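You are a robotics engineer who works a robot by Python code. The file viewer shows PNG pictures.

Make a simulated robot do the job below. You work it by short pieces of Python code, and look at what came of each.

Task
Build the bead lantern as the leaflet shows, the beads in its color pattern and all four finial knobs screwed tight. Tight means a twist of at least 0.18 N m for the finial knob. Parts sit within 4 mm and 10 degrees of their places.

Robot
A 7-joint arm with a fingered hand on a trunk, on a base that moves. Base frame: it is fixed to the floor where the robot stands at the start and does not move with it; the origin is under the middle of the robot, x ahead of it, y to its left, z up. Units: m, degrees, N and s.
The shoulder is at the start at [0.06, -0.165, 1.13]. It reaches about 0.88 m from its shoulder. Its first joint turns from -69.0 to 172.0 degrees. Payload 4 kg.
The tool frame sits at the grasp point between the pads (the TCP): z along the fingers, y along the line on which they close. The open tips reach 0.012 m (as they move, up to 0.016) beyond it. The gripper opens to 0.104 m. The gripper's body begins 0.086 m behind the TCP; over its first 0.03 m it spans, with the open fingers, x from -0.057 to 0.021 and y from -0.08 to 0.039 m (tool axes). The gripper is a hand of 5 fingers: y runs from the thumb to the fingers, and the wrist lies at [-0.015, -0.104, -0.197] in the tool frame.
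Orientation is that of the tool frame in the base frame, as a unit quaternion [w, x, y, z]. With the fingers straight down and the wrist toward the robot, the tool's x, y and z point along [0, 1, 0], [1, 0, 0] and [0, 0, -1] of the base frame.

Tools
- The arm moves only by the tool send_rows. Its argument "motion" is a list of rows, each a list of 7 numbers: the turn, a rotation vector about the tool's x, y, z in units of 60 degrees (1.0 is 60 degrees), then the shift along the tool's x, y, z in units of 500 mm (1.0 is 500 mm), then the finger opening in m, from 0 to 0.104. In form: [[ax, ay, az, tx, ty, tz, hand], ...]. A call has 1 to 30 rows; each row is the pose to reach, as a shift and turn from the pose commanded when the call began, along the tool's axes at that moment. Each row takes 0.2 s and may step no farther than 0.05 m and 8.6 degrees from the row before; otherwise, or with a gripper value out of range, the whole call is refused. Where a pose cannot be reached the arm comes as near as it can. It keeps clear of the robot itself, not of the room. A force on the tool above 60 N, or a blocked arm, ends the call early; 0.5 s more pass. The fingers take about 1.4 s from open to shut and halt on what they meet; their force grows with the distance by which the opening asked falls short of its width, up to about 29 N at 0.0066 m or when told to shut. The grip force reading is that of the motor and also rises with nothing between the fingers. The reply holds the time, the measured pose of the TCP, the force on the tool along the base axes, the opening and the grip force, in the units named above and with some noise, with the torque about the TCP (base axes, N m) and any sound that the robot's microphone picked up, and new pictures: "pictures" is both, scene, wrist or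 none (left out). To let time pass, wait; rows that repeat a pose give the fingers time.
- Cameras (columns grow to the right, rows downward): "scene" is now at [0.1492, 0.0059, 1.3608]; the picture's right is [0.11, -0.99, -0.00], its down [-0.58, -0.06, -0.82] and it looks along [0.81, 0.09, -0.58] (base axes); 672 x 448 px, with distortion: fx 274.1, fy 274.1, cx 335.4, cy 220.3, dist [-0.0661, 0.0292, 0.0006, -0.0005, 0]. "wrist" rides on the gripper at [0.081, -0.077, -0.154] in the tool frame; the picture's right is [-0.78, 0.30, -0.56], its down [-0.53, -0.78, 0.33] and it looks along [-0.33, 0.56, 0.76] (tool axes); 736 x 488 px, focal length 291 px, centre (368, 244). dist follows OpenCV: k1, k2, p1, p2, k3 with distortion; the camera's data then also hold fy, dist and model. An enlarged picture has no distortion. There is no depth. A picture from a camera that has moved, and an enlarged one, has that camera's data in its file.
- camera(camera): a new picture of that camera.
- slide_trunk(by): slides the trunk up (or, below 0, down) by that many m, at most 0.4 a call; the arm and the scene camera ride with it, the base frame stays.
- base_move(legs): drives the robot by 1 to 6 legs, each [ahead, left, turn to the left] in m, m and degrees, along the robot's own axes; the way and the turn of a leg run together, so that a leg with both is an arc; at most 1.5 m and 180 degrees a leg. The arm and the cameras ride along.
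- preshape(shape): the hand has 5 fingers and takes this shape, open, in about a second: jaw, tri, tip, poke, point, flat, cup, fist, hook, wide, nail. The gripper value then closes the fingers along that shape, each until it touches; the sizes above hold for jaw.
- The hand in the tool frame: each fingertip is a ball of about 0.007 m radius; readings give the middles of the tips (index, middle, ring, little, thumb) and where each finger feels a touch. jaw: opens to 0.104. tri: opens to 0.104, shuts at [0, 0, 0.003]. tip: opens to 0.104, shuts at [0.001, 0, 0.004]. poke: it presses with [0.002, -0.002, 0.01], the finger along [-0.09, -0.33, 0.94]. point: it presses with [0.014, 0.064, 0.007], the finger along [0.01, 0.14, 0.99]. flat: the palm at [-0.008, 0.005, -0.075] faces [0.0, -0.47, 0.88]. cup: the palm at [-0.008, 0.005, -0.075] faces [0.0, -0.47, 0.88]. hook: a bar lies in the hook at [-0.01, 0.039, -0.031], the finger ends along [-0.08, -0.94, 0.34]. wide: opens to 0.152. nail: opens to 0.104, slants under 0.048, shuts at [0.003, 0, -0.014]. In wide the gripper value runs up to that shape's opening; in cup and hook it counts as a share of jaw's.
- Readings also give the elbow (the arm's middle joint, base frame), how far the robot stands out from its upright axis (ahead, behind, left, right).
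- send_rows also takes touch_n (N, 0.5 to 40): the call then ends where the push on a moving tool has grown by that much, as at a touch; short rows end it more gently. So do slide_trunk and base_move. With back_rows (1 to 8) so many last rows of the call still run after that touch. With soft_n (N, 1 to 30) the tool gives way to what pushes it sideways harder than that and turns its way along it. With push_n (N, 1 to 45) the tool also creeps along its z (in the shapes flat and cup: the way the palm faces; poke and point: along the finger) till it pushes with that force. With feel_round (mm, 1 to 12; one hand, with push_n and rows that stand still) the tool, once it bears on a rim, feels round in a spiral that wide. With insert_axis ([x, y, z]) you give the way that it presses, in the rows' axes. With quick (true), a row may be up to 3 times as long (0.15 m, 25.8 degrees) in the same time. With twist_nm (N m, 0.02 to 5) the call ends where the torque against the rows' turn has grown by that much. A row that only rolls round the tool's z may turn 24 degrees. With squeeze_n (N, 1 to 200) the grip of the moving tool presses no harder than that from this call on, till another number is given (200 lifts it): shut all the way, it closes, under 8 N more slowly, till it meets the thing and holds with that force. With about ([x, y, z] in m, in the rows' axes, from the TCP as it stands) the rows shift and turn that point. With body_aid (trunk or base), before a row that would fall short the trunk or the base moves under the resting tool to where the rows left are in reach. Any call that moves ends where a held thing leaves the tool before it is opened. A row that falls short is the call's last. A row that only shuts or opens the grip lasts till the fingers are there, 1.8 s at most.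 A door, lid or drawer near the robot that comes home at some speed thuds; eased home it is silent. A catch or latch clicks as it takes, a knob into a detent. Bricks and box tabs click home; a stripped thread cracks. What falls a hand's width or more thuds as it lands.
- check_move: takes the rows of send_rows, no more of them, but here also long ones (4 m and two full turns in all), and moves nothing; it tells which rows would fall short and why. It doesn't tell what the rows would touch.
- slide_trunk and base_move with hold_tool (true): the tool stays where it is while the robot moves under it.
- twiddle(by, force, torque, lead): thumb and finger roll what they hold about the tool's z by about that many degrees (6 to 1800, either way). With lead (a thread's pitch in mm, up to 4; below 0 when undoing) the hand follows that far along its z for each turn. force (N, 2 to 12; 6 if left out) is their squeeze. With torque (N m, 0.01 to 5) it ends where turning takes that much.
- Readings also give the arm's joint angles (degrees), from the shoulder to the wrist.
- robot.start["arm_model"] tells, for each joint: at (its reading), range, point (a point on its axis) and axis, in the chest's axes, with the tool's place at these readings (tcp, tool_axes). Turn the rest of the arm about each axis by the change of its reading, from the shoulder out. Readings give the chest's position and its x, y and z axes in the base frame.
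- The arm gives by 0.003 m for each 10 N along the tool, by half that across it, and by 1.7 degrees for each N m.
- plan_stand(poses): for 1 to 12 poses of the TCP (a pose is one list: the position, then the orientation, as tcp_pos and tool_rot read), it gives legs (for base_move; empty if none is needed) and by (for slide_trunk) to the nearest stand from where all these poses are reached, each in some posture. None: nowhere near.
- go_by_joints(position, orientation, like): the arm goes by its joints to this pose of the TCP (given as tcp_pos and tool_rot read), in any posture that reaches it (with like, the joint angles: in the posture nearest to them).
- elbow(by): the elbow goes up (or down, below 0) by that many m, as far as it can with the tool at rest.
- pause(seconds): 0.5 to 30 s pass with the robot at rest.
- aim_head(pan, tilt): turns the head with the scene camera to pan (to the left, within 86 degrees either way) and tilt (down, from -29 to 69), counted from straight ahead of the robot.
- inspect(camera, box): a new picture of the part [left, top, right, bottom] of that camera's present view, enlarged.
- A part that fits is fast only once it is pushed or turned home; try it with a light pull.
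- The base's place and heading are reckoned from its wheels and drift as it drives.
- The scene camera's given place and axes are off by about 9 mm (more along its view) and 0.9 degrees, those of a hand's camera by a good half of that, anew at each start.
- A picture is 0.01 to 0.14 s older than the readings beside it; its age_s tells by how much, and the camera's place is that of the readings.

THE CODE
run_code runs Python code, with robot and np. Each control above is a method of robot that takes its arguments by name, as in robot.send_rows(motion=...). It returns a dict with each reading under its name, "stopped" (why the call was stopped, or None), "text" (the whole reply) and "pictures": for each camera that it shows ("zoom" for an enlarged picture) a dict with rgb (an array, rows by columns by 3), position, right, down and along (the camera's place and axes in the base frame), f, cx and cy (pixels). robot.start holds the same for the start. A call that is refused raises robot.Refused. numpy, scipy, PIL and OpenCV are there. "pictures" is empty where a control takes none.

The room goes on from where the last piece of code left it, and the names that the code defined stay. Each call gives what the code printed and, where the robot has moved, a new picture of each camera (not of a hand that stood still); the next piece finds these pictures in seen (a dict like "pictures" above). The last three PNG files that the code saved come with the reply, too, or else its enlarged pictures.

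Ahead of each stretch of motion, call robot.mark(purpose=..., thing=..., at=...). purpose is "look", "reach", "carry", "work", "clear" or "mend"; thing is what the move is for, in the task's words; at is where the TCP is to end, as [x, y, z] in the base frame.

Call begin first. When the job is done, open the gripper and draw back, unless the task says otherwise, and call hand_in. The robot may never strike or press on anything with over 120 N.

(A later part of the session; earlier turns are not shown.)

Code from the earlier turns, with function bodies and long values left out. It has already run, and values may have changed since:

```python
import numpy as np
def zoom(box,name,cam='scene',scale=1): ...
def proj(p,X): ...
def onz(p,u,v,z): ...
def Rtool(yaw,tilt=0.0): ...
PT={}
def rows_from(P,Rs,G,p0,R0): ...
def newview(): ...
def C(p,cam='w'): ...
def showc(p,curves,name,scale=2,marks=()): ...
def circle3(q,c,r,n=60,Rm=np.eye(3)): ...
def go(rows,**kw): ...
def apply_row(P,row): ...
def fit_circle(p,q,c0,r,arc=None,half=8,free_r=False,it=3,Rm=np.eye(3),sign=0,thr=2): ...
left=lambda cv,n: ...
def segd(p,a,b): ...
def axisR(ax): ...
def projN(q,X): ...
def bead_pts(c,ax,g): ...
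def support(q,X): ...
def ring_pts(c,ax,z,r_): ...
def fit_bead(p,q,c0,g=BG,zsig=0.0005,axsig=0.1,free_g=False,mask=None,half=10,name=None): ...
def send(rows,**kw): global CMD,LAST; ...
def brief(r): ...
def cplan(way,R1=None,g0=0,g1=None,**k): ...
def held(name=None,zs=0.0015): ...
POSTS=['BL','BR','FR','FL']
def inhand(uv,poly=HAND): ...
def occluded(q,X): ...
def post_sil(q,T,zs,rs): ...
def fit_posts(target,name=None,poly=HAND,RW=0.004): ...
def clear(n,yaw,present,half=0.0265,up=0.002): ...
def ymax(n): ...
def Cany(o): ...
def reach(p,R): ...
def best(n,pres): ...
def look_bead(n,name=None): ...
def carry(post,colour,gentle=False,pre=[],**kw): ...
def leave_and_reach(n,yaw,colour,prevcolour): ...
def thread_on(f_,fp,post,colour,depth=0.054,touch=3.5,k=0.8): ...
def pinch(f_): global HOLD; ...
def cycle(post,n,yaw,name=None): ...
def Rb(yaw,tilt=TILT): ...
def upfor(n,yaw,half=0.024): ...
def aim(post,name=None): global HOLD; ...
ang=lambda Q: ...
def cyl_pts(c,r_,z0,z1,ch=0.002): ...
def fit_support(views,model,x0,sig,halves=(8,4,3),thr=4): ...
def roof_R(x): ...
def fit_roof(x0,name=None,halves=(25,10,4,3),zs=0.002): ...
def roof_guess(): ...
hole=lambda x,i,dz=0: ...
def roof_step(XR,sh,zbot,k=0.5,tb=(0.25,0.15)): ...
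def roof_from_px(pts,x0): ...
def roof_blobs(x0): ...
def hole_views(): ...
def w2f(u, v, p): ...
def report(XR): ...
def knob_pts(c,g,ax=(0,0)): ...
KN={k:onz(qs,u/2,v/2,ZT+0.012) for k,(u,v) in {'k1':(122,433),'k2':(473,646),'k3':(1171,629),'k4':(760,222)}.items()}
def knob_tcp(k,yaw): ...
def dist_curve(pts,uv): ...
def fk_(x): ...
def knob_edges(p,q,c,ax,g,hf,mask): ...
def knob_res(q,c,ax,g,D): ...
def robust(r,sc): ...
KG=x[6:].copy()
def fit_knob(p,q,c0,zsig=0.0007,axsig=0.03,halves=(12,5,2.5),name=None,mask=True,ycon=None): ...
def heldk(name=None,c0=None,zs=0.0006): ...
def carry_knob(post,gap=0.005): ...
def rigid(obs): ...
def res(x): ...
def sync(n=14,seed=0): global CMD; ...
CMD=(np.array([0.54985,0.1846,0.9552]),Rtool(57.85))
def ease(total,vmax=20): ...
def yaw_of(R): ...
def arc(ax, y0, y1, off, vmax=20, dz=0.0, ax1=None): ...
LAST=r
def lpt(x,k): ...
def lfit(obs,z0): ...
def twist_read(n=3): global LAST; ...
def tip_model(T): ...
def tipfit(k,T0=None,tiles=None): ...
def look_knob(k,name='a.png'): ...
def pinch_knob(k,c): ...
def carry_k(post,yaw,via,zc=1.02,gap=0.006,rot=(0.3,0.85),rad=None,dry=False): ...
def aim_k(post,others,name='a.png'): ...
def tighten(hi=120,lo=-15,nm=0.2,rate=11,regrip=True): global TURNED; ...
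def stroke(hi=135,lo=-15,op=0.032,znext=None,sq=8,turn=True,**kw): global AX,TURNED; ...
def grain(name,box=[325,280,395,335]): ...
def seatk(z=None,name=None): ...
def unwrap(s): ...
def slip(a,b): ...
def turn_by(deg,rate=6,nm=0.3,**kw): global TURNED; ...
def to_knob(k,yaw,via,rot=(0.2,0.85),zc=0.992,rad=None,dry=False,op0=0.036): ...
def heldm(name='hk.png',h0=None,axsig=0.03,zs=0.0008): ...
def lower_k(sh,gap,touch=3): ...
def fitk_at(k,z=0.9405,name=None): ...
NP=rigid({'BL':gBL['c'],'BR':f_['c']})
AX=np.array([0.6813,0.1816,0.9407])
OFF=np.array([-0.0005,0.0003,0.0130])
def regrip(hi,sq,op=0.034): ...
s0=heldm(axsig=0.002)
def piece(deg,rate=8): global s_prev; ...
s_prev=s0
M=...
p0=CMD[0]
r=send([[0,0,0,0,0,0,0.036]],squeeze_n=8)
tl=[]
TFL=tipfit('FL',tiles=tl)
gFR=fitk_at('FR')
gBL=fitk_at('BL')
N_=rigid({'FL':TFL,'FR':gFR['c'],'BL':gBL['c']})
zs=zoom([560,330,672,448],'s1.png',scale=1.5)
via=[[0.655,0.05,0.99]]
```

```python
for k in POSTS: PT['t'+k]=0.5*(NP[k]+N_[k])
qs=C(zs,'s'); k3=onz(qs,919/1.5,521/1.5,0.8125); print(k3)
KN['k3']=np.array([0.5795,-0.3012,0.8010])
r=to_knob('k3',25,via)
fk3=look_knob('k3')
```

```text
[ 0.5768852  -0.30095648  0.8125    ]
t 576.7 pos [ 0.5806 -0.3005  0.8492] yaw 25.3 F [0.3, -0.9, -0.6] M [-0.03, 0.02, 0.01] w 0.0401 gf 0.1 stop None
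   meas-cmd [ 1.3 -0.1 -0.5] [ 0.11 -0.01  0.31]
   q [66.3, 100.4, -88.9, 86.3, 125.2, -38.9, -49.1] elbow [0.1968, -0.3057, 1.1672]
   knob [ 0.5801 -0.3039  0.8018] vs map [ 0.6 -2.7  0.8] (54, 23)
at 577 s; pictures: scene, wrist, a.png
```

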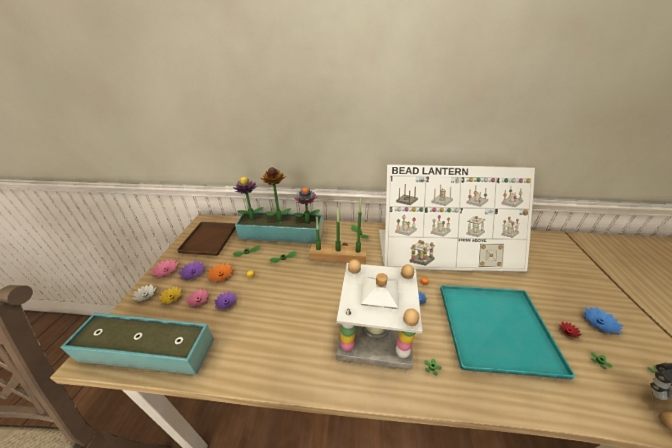

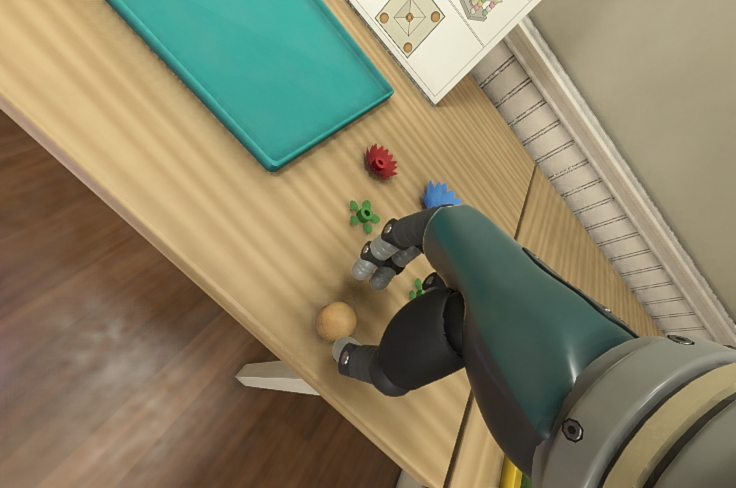

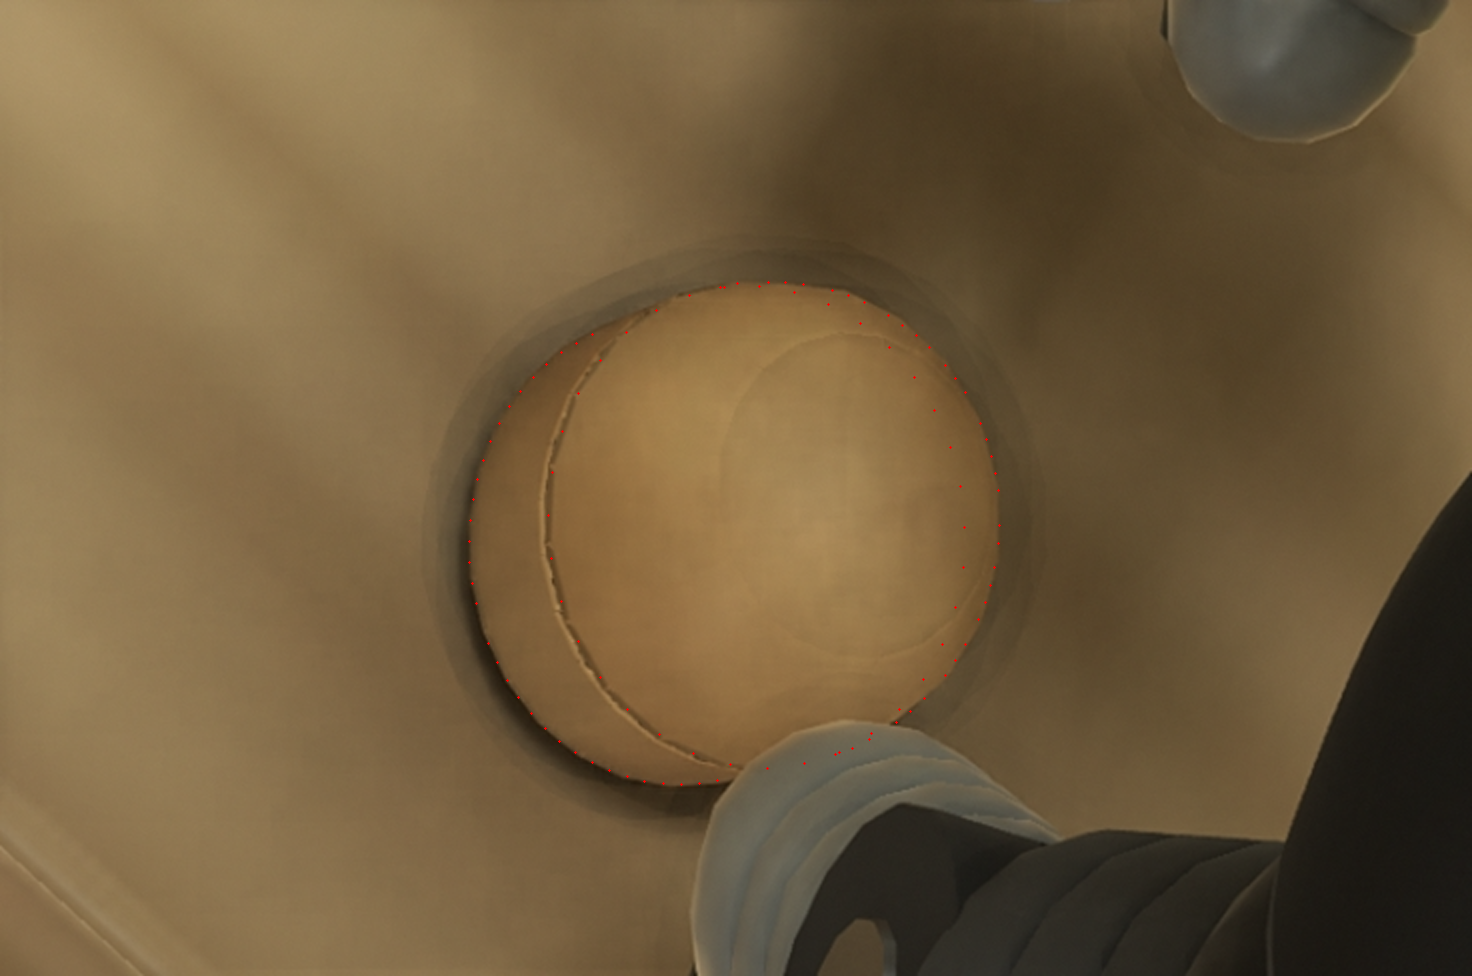

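```python
TRI=np.array([-0.0013,0.0003,0.0134])
r=pinch_knob('k3',fk3['c']-[0,0,0.0003])
KHOLD=TRI.copy(); f_=heldm(); KHOLD=f_['tool'].copy()
via=[[0.556,0.06,1.012]]
rows=carry_k('FL',115,via,zc=1.012,rot=(0.25,0.9),dry=True)
for w in rows:
    a=apply_row(CMD,w); print(a[0].round(3),round(yaw_of(a[1])),end=' ; ')
```

```text
t 579.4 pos [ 0.5788 -0.3019  0.8146] yaw 25.3 F [0.8, 0.4, 0.6] M [-0.01, 0.02, 0.0] w 0.0219 gf 5.5 stop None
   > touch: [[0.0062, 0.0101, 0.0037], [-0.0071, 0.0127, 0.0038], -, -, [0.0001, -0.0137, 0.0029]]
   meas-cmd [ 0.2  0.8 -0.5] [ 0.09 -0.02  0.28]
   q [65.3, 98.3, -93.3, 84.0, 130.3, -34.8, -54.7] elbow [0.2063, -0.3048, 1.158]
[[0.009, 0.016, 0.0045], [-0.0091, 0.0164, 0.0037], [-0.0246, -0.0073, -0.0573], [-0.0359, -0.009, -0.0636], [-0.0001, -0.0199, 0.0039]]
   knob [ 0.5794 -0.3036  0.8008] in hand [-1.8 -0.2 13.8] tilt [-0.4 -0. ] (34, 16)
22 every row is in reach
fingertips at the last pose, as now bent (base frame): [[0.533, 0.287, 0.951], [0.546, 0.3, 0.951], [0.574, 0.295, 1.012], [0.583, 0.301, 1.018], [0.565, 0.268, 0.952]]
[ 0.579 -0.303  0.83 ] 25 ; [ 0.579 -0.303  0.859] 25 ; [ 0.578 -0.29   0.891] 25 ; [ 0.576 -0.256  0.906] 25 ; [ 0.574 -0.222  0.917] 25 ; [ 0.571 -0.188  0.929] 27 ; [ 0.569 -0.153  0.94 ] 35 ; [ 0.567 -0.119  0.952] 42 ; [ 0.565 -0.084  0.963] 49 ; [ 0.563 -0.05   0.975] 56 ; [ 0.561 -0.015  0.987] 63 ; [0.559 0.019 0.998] 70 ; [0.557 0.054 1.007] 77 ; [0.555 0.09  1.011] 85 ; [0.554 0.127 1.012] 92 ; [0.554 0.163 1.012] 99 ; [0.553 0.2   1.012] 106 ; [0.552 0.236 1.012] 113 ; [0.551 0.272 1.01 ] 115 ; [0.551 0.282 0.985] 115 ; [0.551 0.282 0.971] 115 ; [0.551 0.282 0.971] 115 ;
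at 579 s; pictures: scene, wrist, hk.png
```

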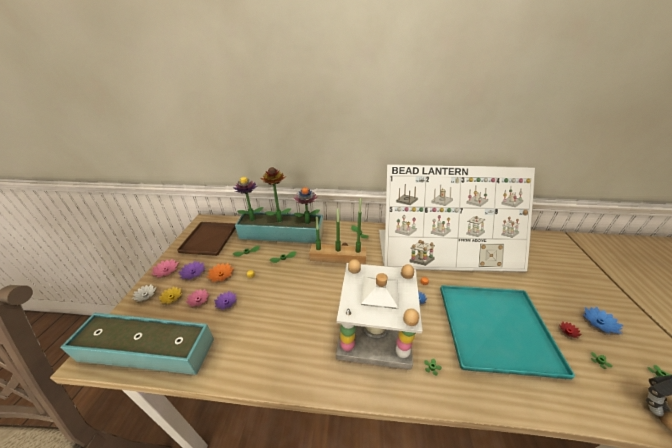

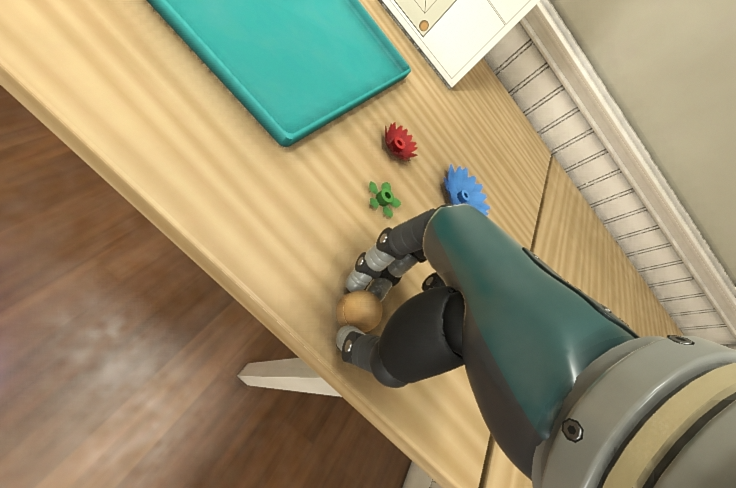

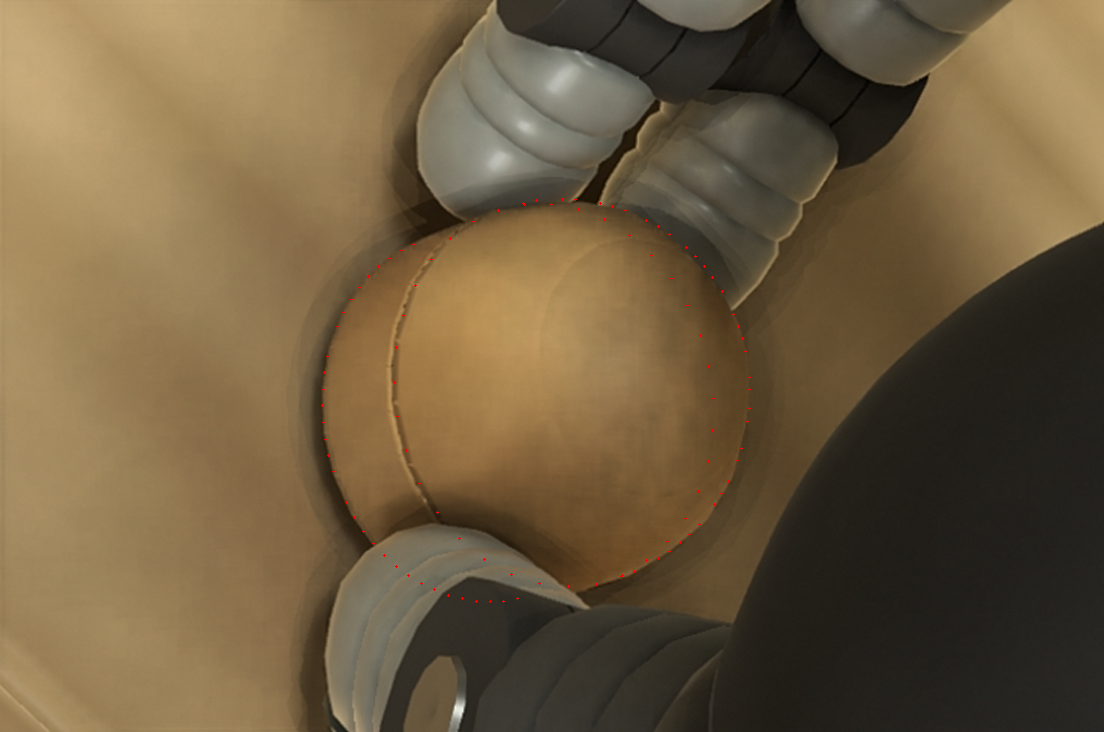

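```python
r=carry_k('FL',115,via,zc=1.012,rot=(0.25,0.9),gap=0.010)
f_=heldm(name=None)
q=C(f_['p']); T=PT['tFL']
showc(f_['p'],[circle3(q,np.r_[T[:2],0.9372],0.003,30),support(q,knob_pts(f_['c'],KG,f_['ax']))[0]],'a.png',scale=2)
uv=proj(C(robot.camera(camera='scene')['pictures']['scene'],'s'),T+[0,0,0.012]); print(uv)
zs=zoom([int(uv[0])-24,int(uv[1])-16,int(uv[0])+24,int(uv[1])+16],'s1.png',scale=2)
```

```text
t 584.2 pos [0.5504 0.2827 0.9746] yaw 115.0 F [-0.1, 0.7, 0.3] M [0.0, 0.02, 0.0] w 0.0214 gf 8.6 stop None
   > touch: [[0.007, 0.0108, 0.0039], [-0.0077, 0.0124, 0.0041], -, -, [0.0004, -0.0132, 0.0026]]
   meas-cmd [-0.3  0.5 -0. ] [ 0.04 -0.15 -0.  ]
   q [77.0, 34.2, -69.0, 99.4, 106.0, -77.5, -42.9] elbow [0.4895, -0.0916, 1.0909]
   knob [0.5522 0.2839 0.9607] in hand [-2.1  0.4 13.9] tilt [-1.3 -0.2] (37, 15)
[349.80376238 307.64820849]
at 584 s; pictures: scene, wrist, a.png, s1.png
```

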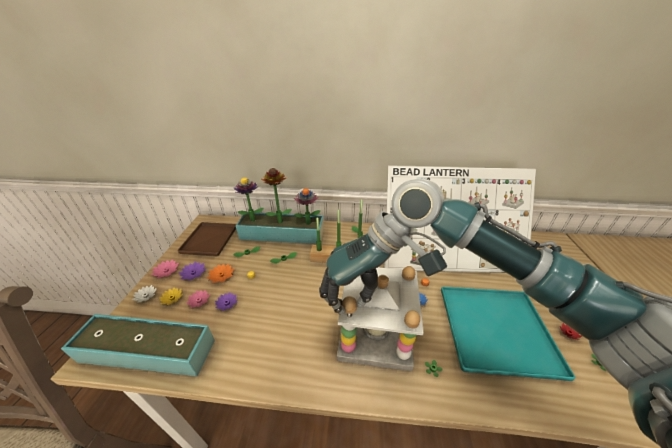

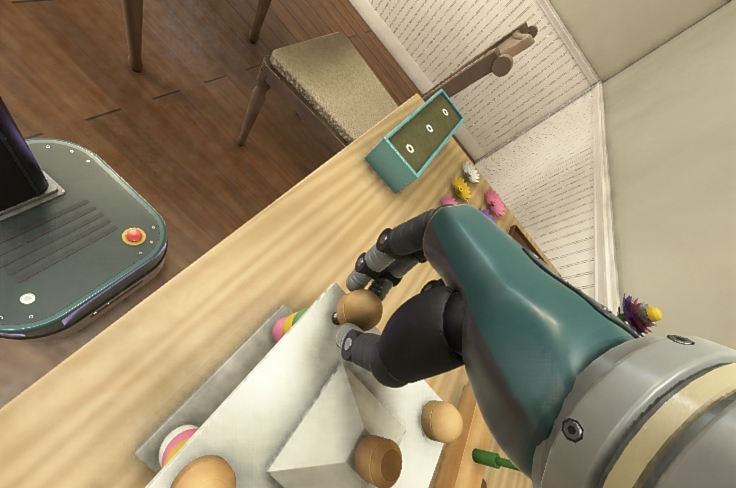

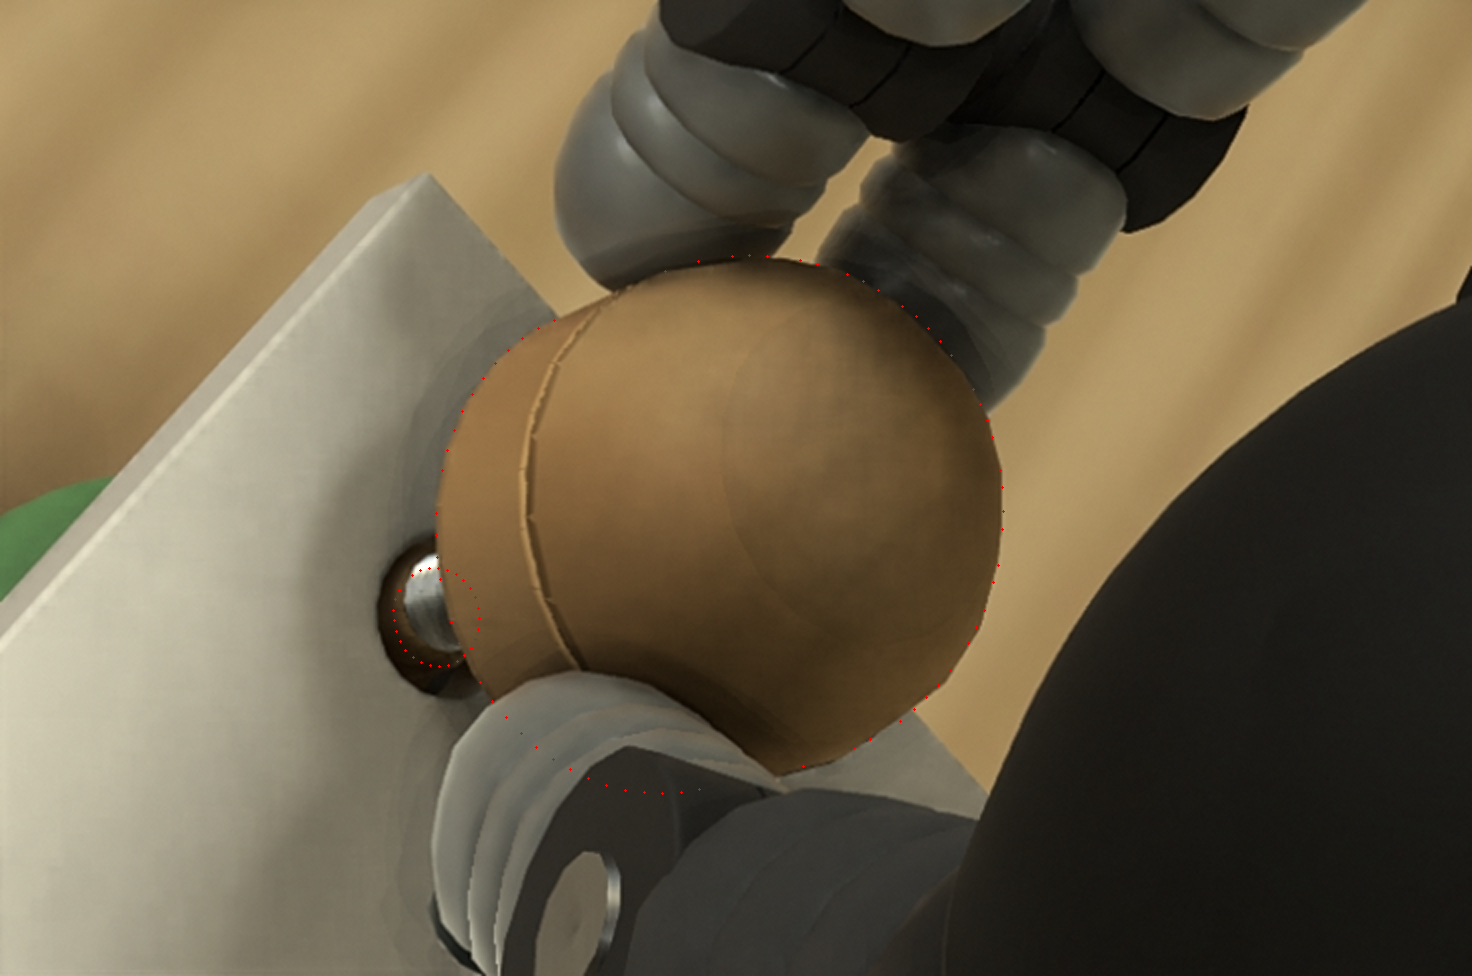

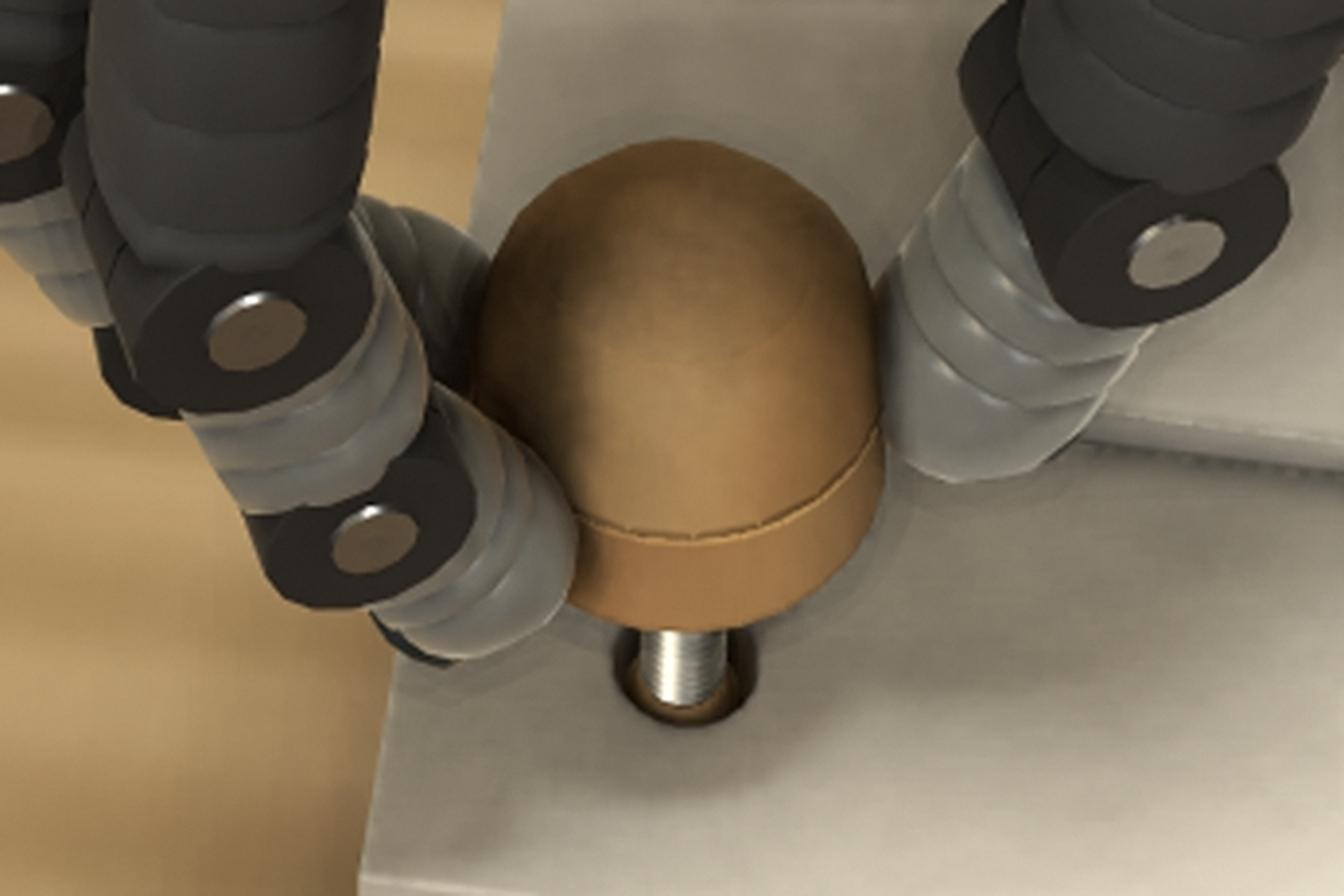

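```python
Tw=onz(q,447/2,603/2,0.9374); print('wrist: post',Tw.round(4),'needed',((Tw-f_['c'])[:2]*1e3).round(1))
qs=C(zs,'s'); Ts=onz(qs,683/2,672/2,0.9374)
for zz in (0.9597,0.9607):
    g=fit_knob(zs,qs,np.r_[Ts[:2],zz],zsig=0.0001,axsig=0.015,halves=(12,5,2.5),mask=False); print('scene',zz,'needed',((Ts-g['c'])[:2]*1e3).round(1),g['n'])
print(Ts-qs['position'])
```

```text
wrist: post [0.5519 0.2834 0.9374] needed [-0.3 -0.5]
scene 0.9597 needed [-0.8 -0.9] (49, 18)
scene 0.9607 needed [-0.1 -0.8] (47, 18)
[ 0.31353846  0.06549523 -0.4467044 ]
at 584 s; pictures: none, as the robot has not moved
```

```python
KHOLD=f_['tool'].copy()
f_=lower_k([-0.0002,-0.0005],0.0102)
```

```text
t 586.3 pos [0.55   0.2818 0.9577] yaw 115.0 F [-2.5, -0.1, 0.9] M [0.04, 0.02, -0.01] w 0.0205 gf 6.2 stop stopped in row 8: the force on the tool changed by as much as was asked; the commanded pose now lies on the row's line, as far along as the tool got
   > touch: [[0.0074, 0.0108, 0.0027], [-0.0084, 0.012, 0.004], -, -, [-0.0003, -0.014, 0.0016]]
   meas-cmd [-0.5  0.2  0. ] [ 0.08 -0.24  0.04]
   q [75.3, 34.6, -69.5, 99.6, 104.8, -76.4, -43.9] elbow [0.4851, -0.0952, 1.0831]
[[0.0085, 0.0146, 0.0033], [-0.0087, 0.0155, 0.0037], [-0.0253, -0.0035, -0.0658], [-0.0371, -0.0061, -0.0705], [0.0, -0.0186, 0.0021]]
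   knob [0.5517 0.2831 0.9442] in hand [-2.   0.5 13.5] tilt [-0.1 -0.6] (36, 15)
at 586 s; pictures: scene, wrist, hk.png
```

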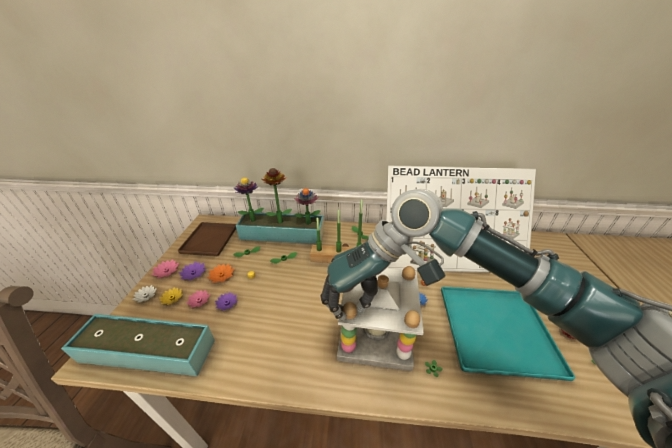

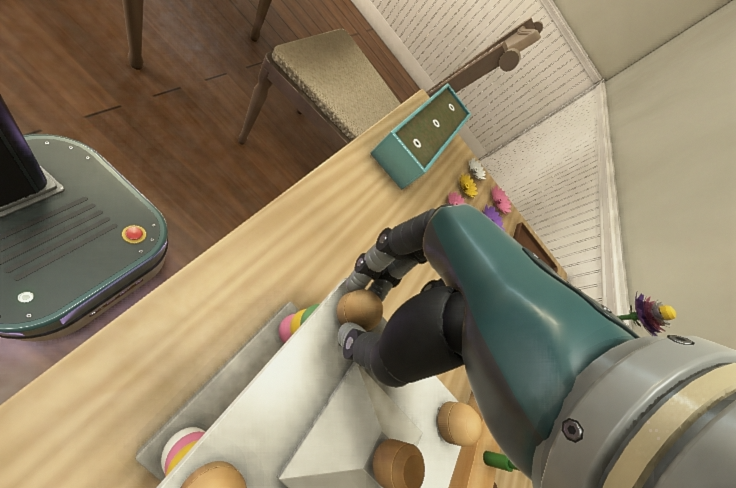

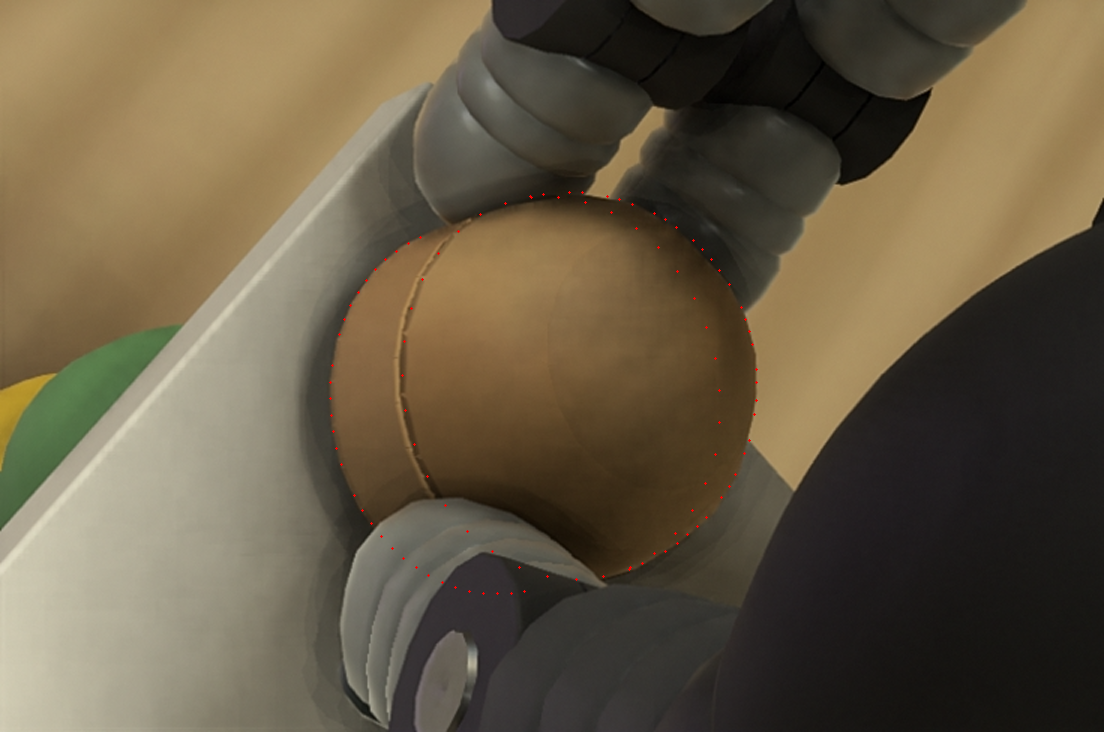

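```python
AX=np.array([0.5519,0.2827,CMD[0][2]-0.0135]); off0=CMD[1].T@(AX-CMD[0]); print(off0)
P,Rs=arc(AX,115,-10,off0,vmax=19,dz=-0.0005)
robot.mark(purpose='work',thing='finial knob',at=[float(v) for v in P[-1]])
r=go(rows_from(P,Rs,[0.0]*len(P),*CMD)); TURNED=125
OFF=np.array([-0.0009,0.0003,0.0132]); AX[2]=0.9440; KHOLD=np.array([-0.0015,0.0003,0.013])
if np.hypot(*r['ft_force'][:2])<4 and r['moment'][2]<0.08:
    for i in range(2):
        r=stroke(hi=140,lo=-10); print('   turned',TURNED)
        if r['stopped'] or r['moment'][2]>0.08 or np.hypot(*r['ft_force'][:2])>4: break
f_=heldm(axsig=0.003)
```

```text
[-0.00168075  0.00036084  0.0135    ]
t 588.3 pos [0.5525 0.2842 0.9583] yaw -9.9 F [-0.8, 1.4, 0.5] M [0.02, 0.01, 0.03] w 0.0189 gf 5.3 stop None
   > touch: [[0.0058, 0.0118, 0.0036], [-0.0079, 0.0113, 0.0042], -, -, [-0.0016, -0.0152, 0.0041]]
   meas-cmd [ 0.6 -0.2  1.1] [-0.13 -0.15  0.1 ]
   q [83.0, 22.3, -82.4, 119.1, 50.9, -111.4, 106.4] elbow [0.5102, -0.0189, 1.1148]
t 594.4 pos [0.5525 0.2825 0.9575] yaw -9.8 F [-1.1, -1.7, 0.2] M [-0.01, -0.03, 0.04] w 0.0231 gf 5.8 stop None
   > touch: [[0.006, 0.0119, 0.0032], [-0.0074, 0.0118, 0.0041], -, -, [-0.0009, -0.0147, 0.0025]]
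   meas-cmd [ 0.7 -1.1  0.8] [ 0.33 -0.37  0.23]
   q [92.5, 23.2, -91.5, 119.8, 57.3, -103.9, 112.3] elbow [0.5078, -0.0266, 1.1604]
   turned 275
t 600.5 pos [0.5522 0.281  0.956 ] yaw -9.8 F [-1.9, -1.2, 0.4] M [-0.01, 0.02, 0.03] w 0.0224 gf 5.6 stop None
   > touch: [[0.0071, 0.0109, 0.0035], [-0.0074, 0.0116, 0.0016], -, -, [0.0, -0.0145, 0.0022]]
   meas-cmd [ 0.4 -2.6 -0.4] [0.27 0.06 0.24]
   q [92.9, 23.3, -91.3, 119.5, 58.2, -103.7, 111.9] elbow [0.5118, -0.0298, 1.1601]
   turned 425
   knob [0.5526 0.2803 0.9428] in hand [-0.7  0.5 13.2] tilt [-0.1  0.1] (36, 13)
at 600 s; pictures: scene, wrist, hk.png
```

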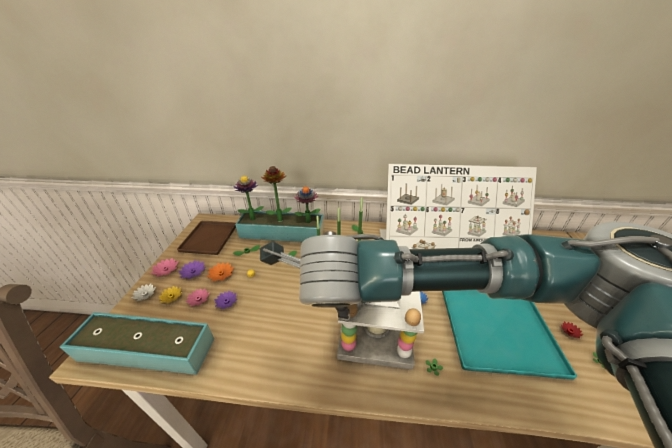

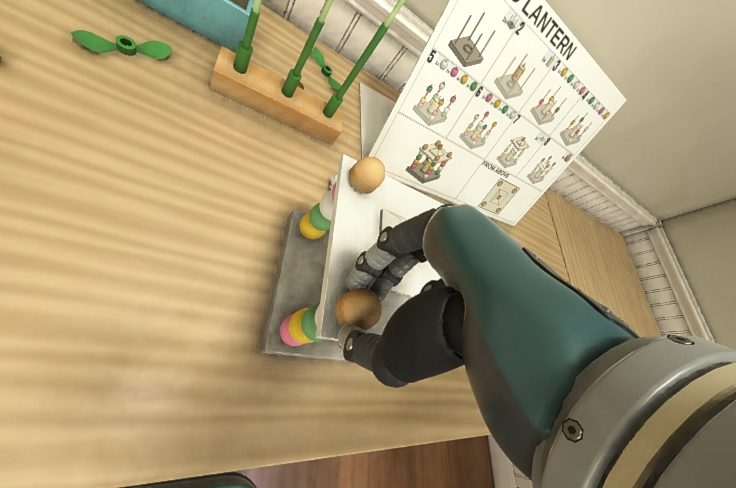

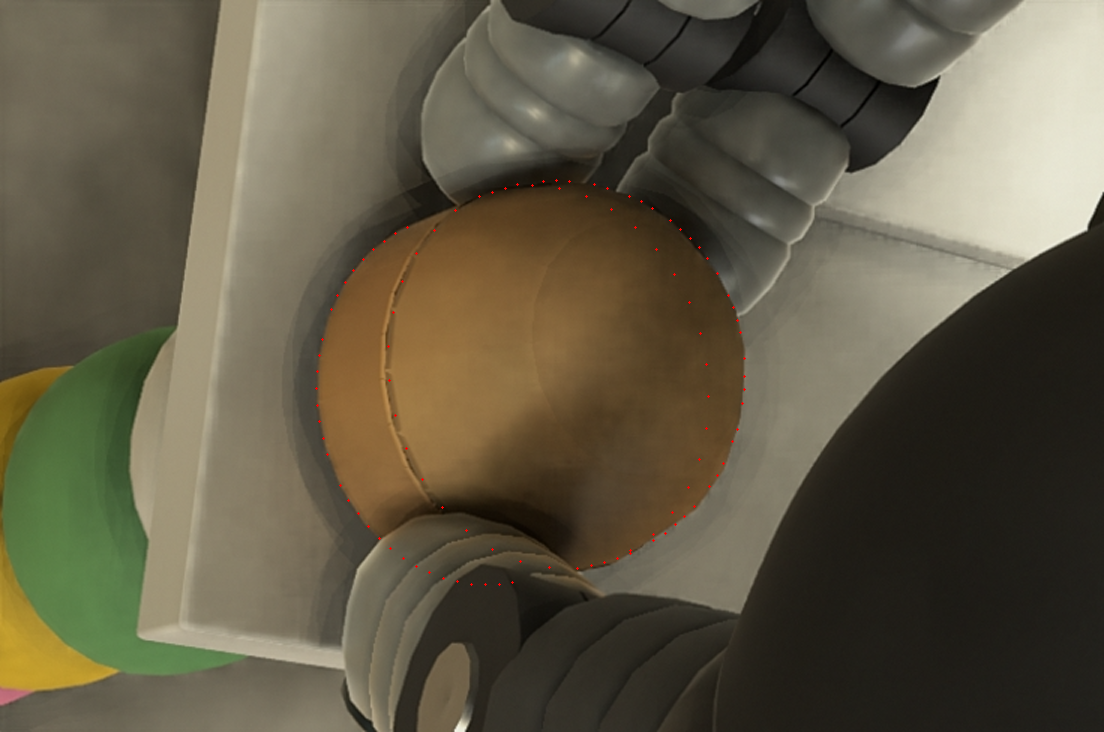

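```python
OFF=np.array([-0.0011,0.0003,0.0132]); AX[0]=0.5517
for i in range(5):
    r=stroke(hi=140,lo=-10); f_=heldm(axsig=0.003); print('   turned',TURNED)
    if r['stopped'] or r['moment'][2]>0.085 or np.hypot(*r['ft_force'][:2])>4 or not -0.0035<f_['tool'][0]<0.0008: break
```

```text
t 606.6 pos [0.5531 0.2842 0.9563] yaw -10.0 F [-2.5, -1.1, -0.3] M [0.01, -0.01, 0.0] w 0.0206 gf 8.1 stop None
   > touch: [[0.0061, 0.0119, 0.0038], [-0.0069, 0.0131, 0.0043], -, -, [-0.0008, -0.0143, 0.0019]]
   meas-cmd [1.5 0.3 0.4] [ 0.18 -0.1   0.  ]
   q [90.5, 23.0, -91.3, 119.3, 55.6, -104.3, 112.1] elbow [0.5107, -0.0255, 1.1608]
   knob [0.5535 0.2825 0.9424] in hand [-1.7  0.6 13.9] tilt [-0.1  0.1] (38, 16)
   turned 575
t 612.7 pos [0.5519 0.2843 0.9561] yaw -9.8 F [-3.5, -1.8, 0.9] M [0.01, 0.04, 0.05] w 0.0205 gf 8.0 stop None
   > touch: [[0.0071, 0.0114, 0.0029], [-0.0061, 0.013, 0.0043], -, -, [-0.0006, -0.0135, 0.0028]]
   meas-cmd [0.3 0.5 0.6] [ 0.5  -0.32  0.18]
   q [89.0, 23.2, -89.5, 119.7, 54.5, -105.5, 111.1] elbow [0.5129, -0.0247, 1.1484]
   knob [0.5525 0.2835 0.9426] in hand [-0.9  0.7 13.5] tilt [-0.1  0.1] (37, 15)
   turned 725
t 619.3 pos [0.5516 0.2847 0.9553] yaw -9.9 F [0.1, 2.9, -0.3] M [0.03, 0.02, 0.0] w 0.0193 gf 8.1 stop None
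   > touch: [[0.0058, 0.012, 0.0034], [-0.0076, 0.0138, 0.0031], -, -, [-0.0007, -0.0133, 0.0029]]
   meas-cmd [-0.   0.9  0.2] [0.04 0.11 0.06]
   q [86.5, 22.8, -87.5, 119.4, 53.1, -107.5, 109.7] elbow [0.5124, -0.019, 1.1386]
   knob [0.5526 0.2828 0.9418] in hand [-1.8  1.3 13.5] tilt [-0.   0.1] (36, 15)
   turned 875
t 625.1 pos [0.5519 0.2831 0.9536] yaw -10.0 F [-3.5, 1.2, 0.3] M [0.03, -0.01, 0.0] w 0.0224 gf 8.3 stop None
   > touch: [[0.0062, 0.0118, 0.0027], [-0.0069, 0.0121, 0.0042], -, -, [-0.0013, -0.0141, 0.0016]]
   meas-cmd [ 0.3 -0.7 -1.1] [-0.01 -0.15 -0.04]
   q [87.3, 23.0, -88.6, 119.4, 53.3, -106.7, 110.5] elbow [0.5135, -0.0233, 1.1457]
   knob [0.552  0.2819 0.9415] in hand [-1.2  0.3 12. ] tilt [-0.1  0.2] (38, 15)
   turned 1025
t 631.3 pos [0.5517 0.2828 0.9533] yaw -10.1 F [-0.3, 0.7, 0.5] M [-0.02, 0.01, 0.01] w 0.0213 gf 5.6 stop None
   > touch: [[0.0055, 0.0118, 0.0037], [-0.0066, 0.0139, 0.004], -, -, [-0.0007, -0.0135, 0.0033]]
   meas-cmd [ 0.1 -1.1 -0.9] [ 0.43 -0.23 -0.07]
   q [91.5, 23.1, -91.3, 119.5, 56.6, -104.2, 112.2] elbow [0.5132, -0.0237, 1.1594]
   knob [0.5518 0.2816 0.9407] in hand [-1.2  0.2 12.6] tilt [-0.1  0.1] (33, 13)
   turned 1175
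at 631 s; pictures: scene, wrist, hk.png
```

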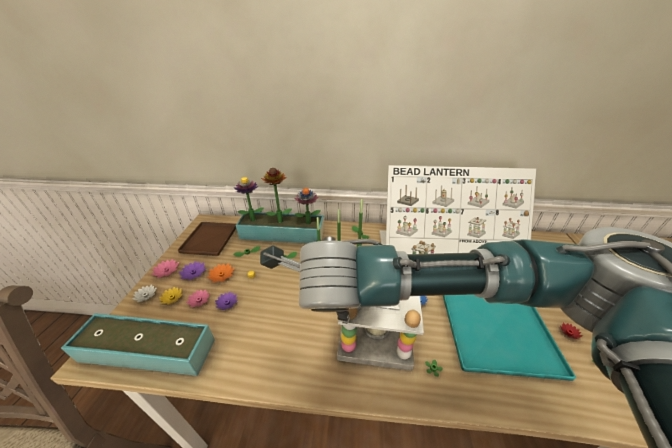

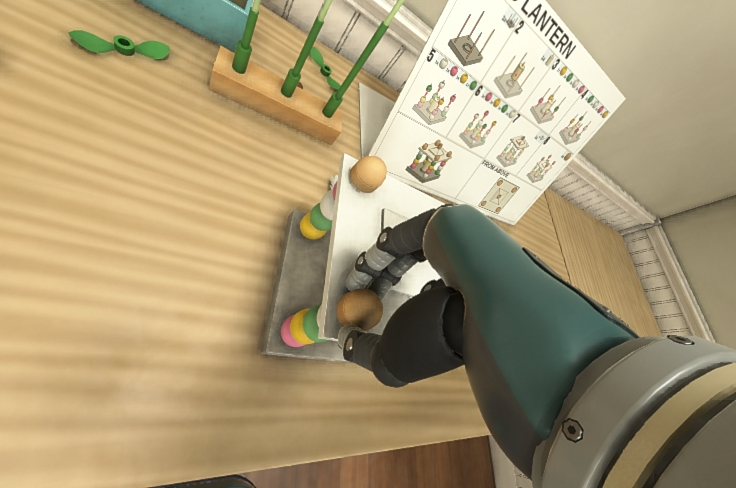

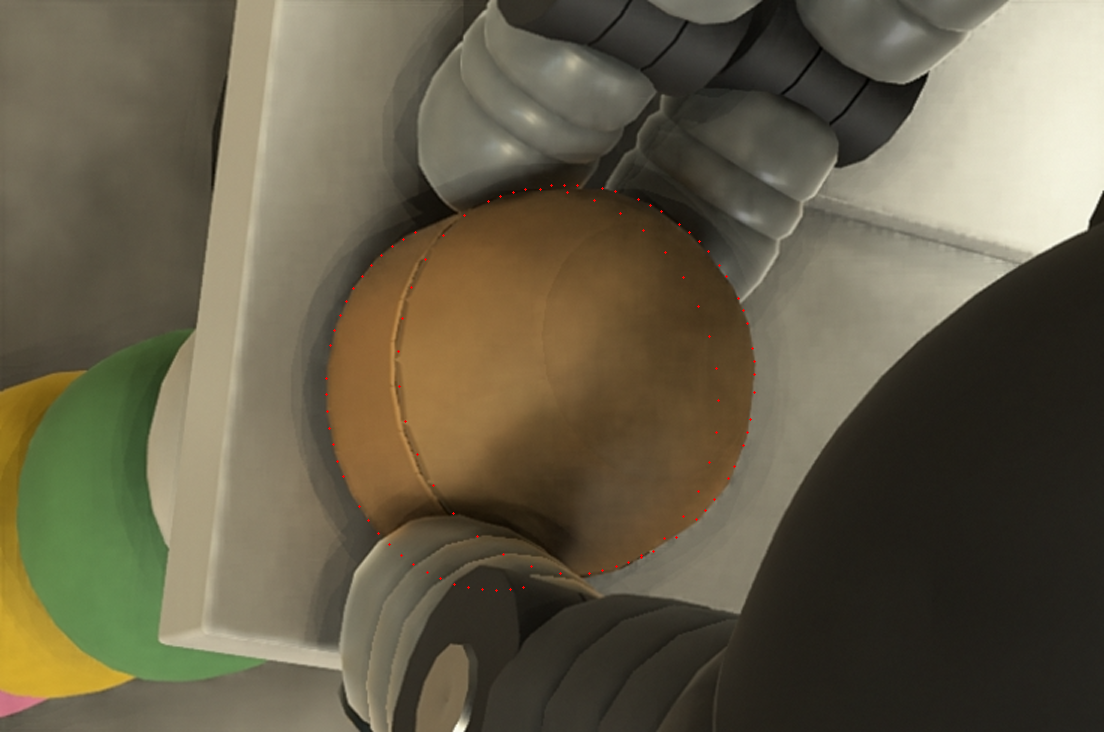

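```python
AX[2]=0.9410; OFF=np.array([-0.0008,0.0003,0.0131])
r=stroke(hi=140,lo=-10); print(r['fingertips']); f_=heldm(axsig=0.003); print('   turned',TURNED)
```

```text
t 637.6 pos [0.5517 0.2829 0.9525] yaw -10.2 F [0.2, 2.9, 0.2] M [-0.02, 0.0, 0.01] w 0.0197 gf 7.9 stop None
   > touch: [[0.0069, 0.0126, 0.0043], [-0.007, 0.0113, 0.0026], -, -, [0.0013, -0.0132, 0.0033]]
   meas-cmd [ 0.2 -0.6 -1.1] [ 0.4  -0.21 -0.22]
   q [86.5, 23.2, -87.1, 119.7, 53.0, -107.6, 109.9] elbow [0.5116, -0.0278, 1.1364]
[[0.009, 0.0164, 0.0034], [-0.0095, 0.0164, 0.0041], [-0.0247, -0.005, -0.0644], [-0.0371, -0.0051, -0.071], [0.0011, -0.0187, 0.0038]]
   knob [0.5518 0.2824 0.9404] in hand [-0.5  0.2 12.2] tilt [-0.1  0. ] (38, 14)
   turned 1325
at 638 s; pictures: scene, wrist, hk.png
```

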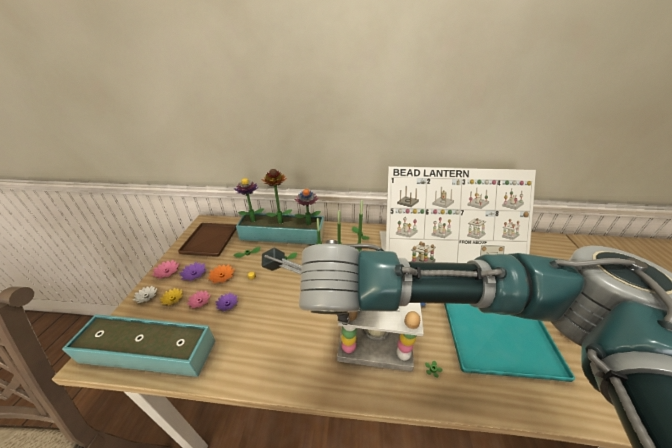

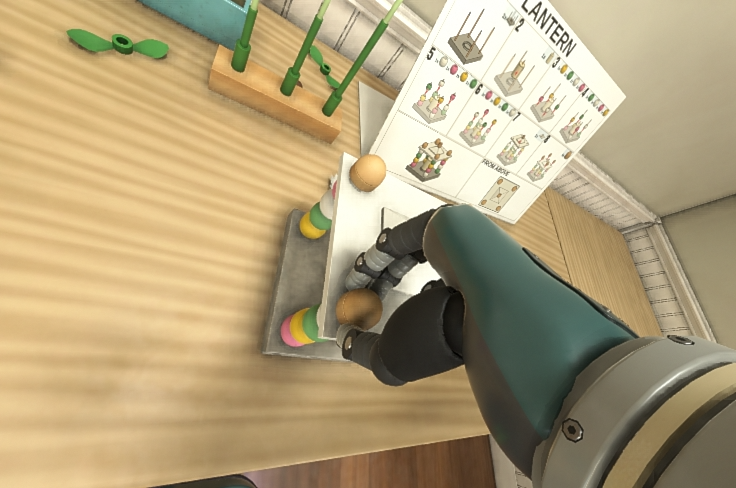

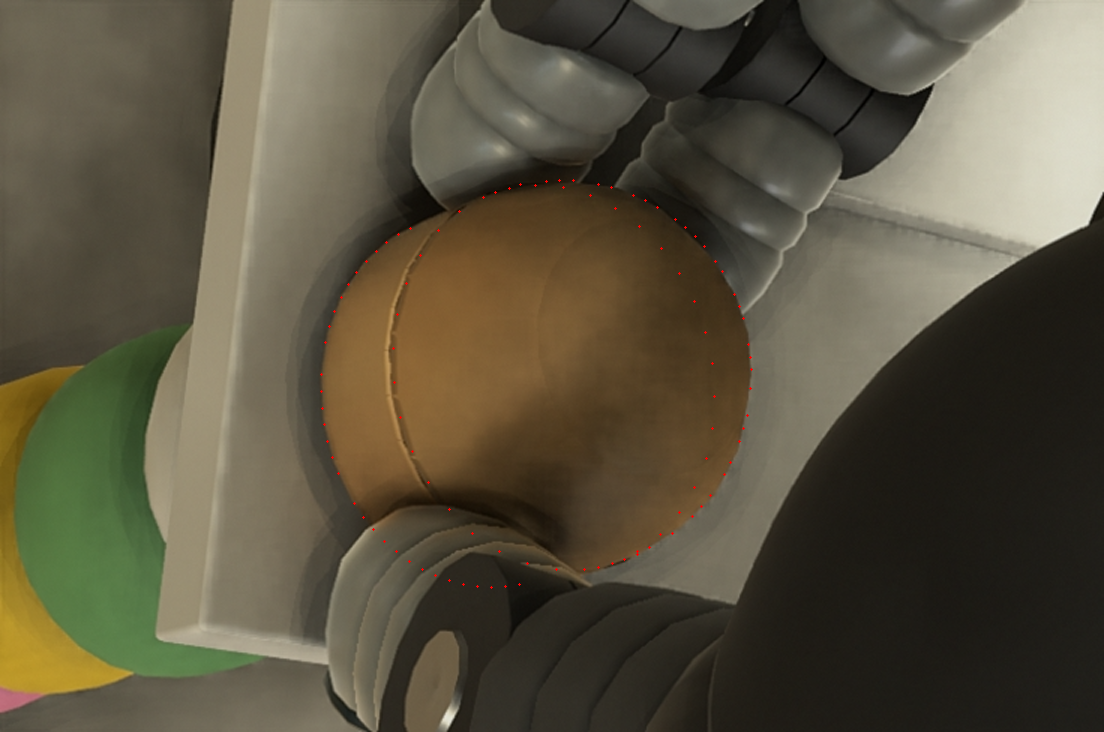

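```python
AX=np.array([0.5517,0.2827,0.9408]); OFF=np.array([-0.0006,0.0003,0.0130])
r=regrip(130,20); print(r['fingertips'],(CMD[1].T@np.array(r['ft_force'])).round(1))
KHOLD=np.array([-0.0015,0.0003,0.0128]); s_prev=heldm(axsig=0.002)
M=0
if -0.003<s_prev['tool'][0]<0.0002:
    for i in range(4):
        M,Fx,ox=piece(35)
        if M>0.15 or abs(Fx)>3.6 or not -3.2<ox<0.3: break
    if M>0.15: twist_read(2)
```

```text
t 641.9 pos [0.5505 0.2823 0.953 ] yaw 129.9 F [-0.8, -0.5, -0.3] M [-0.01, 0.05, 0.0] w 0.0209 gf 14.0 stop None
   > touch: [[0.006, 0.0131, 0.0036], [-0.0055, 0.0137, 0.004], -, -, [-0.0003, -0.0136, 0.0019]]
   meas-cmd [-0.9  0.2 -0.8] [ 0.22  0.02 -0.05]
   q [83.6, 32.3, -79.8, 93.0, 117.1, -78.4, -61.7] elbow [0.4982, -0.0771, 1.1144]
[[0.009, 0.0164, 0.0034], [-0.0095, 0.0164, 0.0041], [-0.0253, -0.0082, -0.0576], [-0.0361, -0.0076, -0.0638], [-0.0008, -0.0182, 0.002]] [0.9 0.1 0.3]
   knob [0.5509 0.2837 0.9412] in hand [-1.2  0.9 11.7] tilt [-0.  -0.1] (38, 16)
t 643.6 pos [0.5505 0.2827 0.9529] yaw 94.8 F [-3.1, 0.3, -0.7] M [0.0, 0.04, 0.04] w 0.0196 gf 20.2 stop None
   > touch: [[0.0055, 0.013, 0.0042], [-0.0071, 0.0129, 0.0037], -, -, [-0.0005, -0.013, 0.0023]]
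   meas-cmd [-0.7  0.4 -0.9] [ 0.23 -0.05 -0.19]
   q [86.5, 40.9, -84.2, 107.9, 101.2, -59.0, -21.5] elbow [0.4804, -0.1255, 1.1261]
   Ftool [3.1 0.6 0.7] [0.009, 0.0164, 0.0034] [-0.0095, 0.0164, 0.0041] [-0.0002, -0.0178, 0.0033]
   knob [0.5517 0.284  0.9409] in hand [-1.3  1.1 11.9] tilt [-0.1 -0. ] (36, 16)
   grain moved in the hand by -1 deg, corr 0.64 next 0.47
t 645.2 pos [0.5508 0.2827 0.9531] yaw 60.1 F [-0.9, 1.5, -0.9] M [0.0, -0.02, 0.11] w 0.0193 gf 19.7 stop None
   > touch: [[0.0076, 0.0123, 0.0043], [-0.0071, 0.0141, 0.0043], -, -, [-0.0012, -0.0139, 0.0021]]
   meas-cmd [-0.2 -0.1 -0.7] [ 0.1  -0.02  0.11]
   q [90.7, 42.4, -89.3, 120.0, 72.1, -58.3, 32.4] elbow [0.4769, -0.132, 1.1476]
   Ftool [1.5 0.8 0.9] [0.0101, 0.0152, 0.0054] [-0.0093, 0.018, 0.0039] [-0.0009, -0.0175, 0.0019]
   knob [0.553  0.2831 0.9413] in hand [-1.7  1.4 11.9] tilt [-0.1 -0. ] (37, 15)
   grain moved in the hand by 5 deg, corr 0.44 next 0.2
t 646.8 pos [0.5508 0.2839 0.9536] yaw 25.1 F [-1.0, 4.0, -0.3] M [0.01, -0.05, 0.13] w 0.0202 gf 19.5 stop None
   > touch: [[0.0072, 0.0113, 0.0038], [-0.0067, 0.0132, 0.0036], -, -, [-0.0008, -0.0129, 0.0024]]
   meas-cmd [-0.4  0.8 -0.2] [ 0.38 -0.15  0.05]
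   q [93.6, 35.0, -90.6, 124.9, 56.9, -80.0, 78.0] elbow [0.4918, -0.0946, 1.1496]
   Ftool [4.  0.8 0.3] [0.0101, 0.0152, 0.0054] [-0.0093, 0.018, 0.0039] [-0.0009, -0.0175, 0.0019]
   knob [0.5527 0.2833 0.9416] in hand [-1.5  1.4 12. ] tilt [-0.1  0.1] (35, 13)
   grain moved in the hand by -1 deg, corr 0.43 next 0.23
at 647 s; pictures: scene, wrist, hk.png
```

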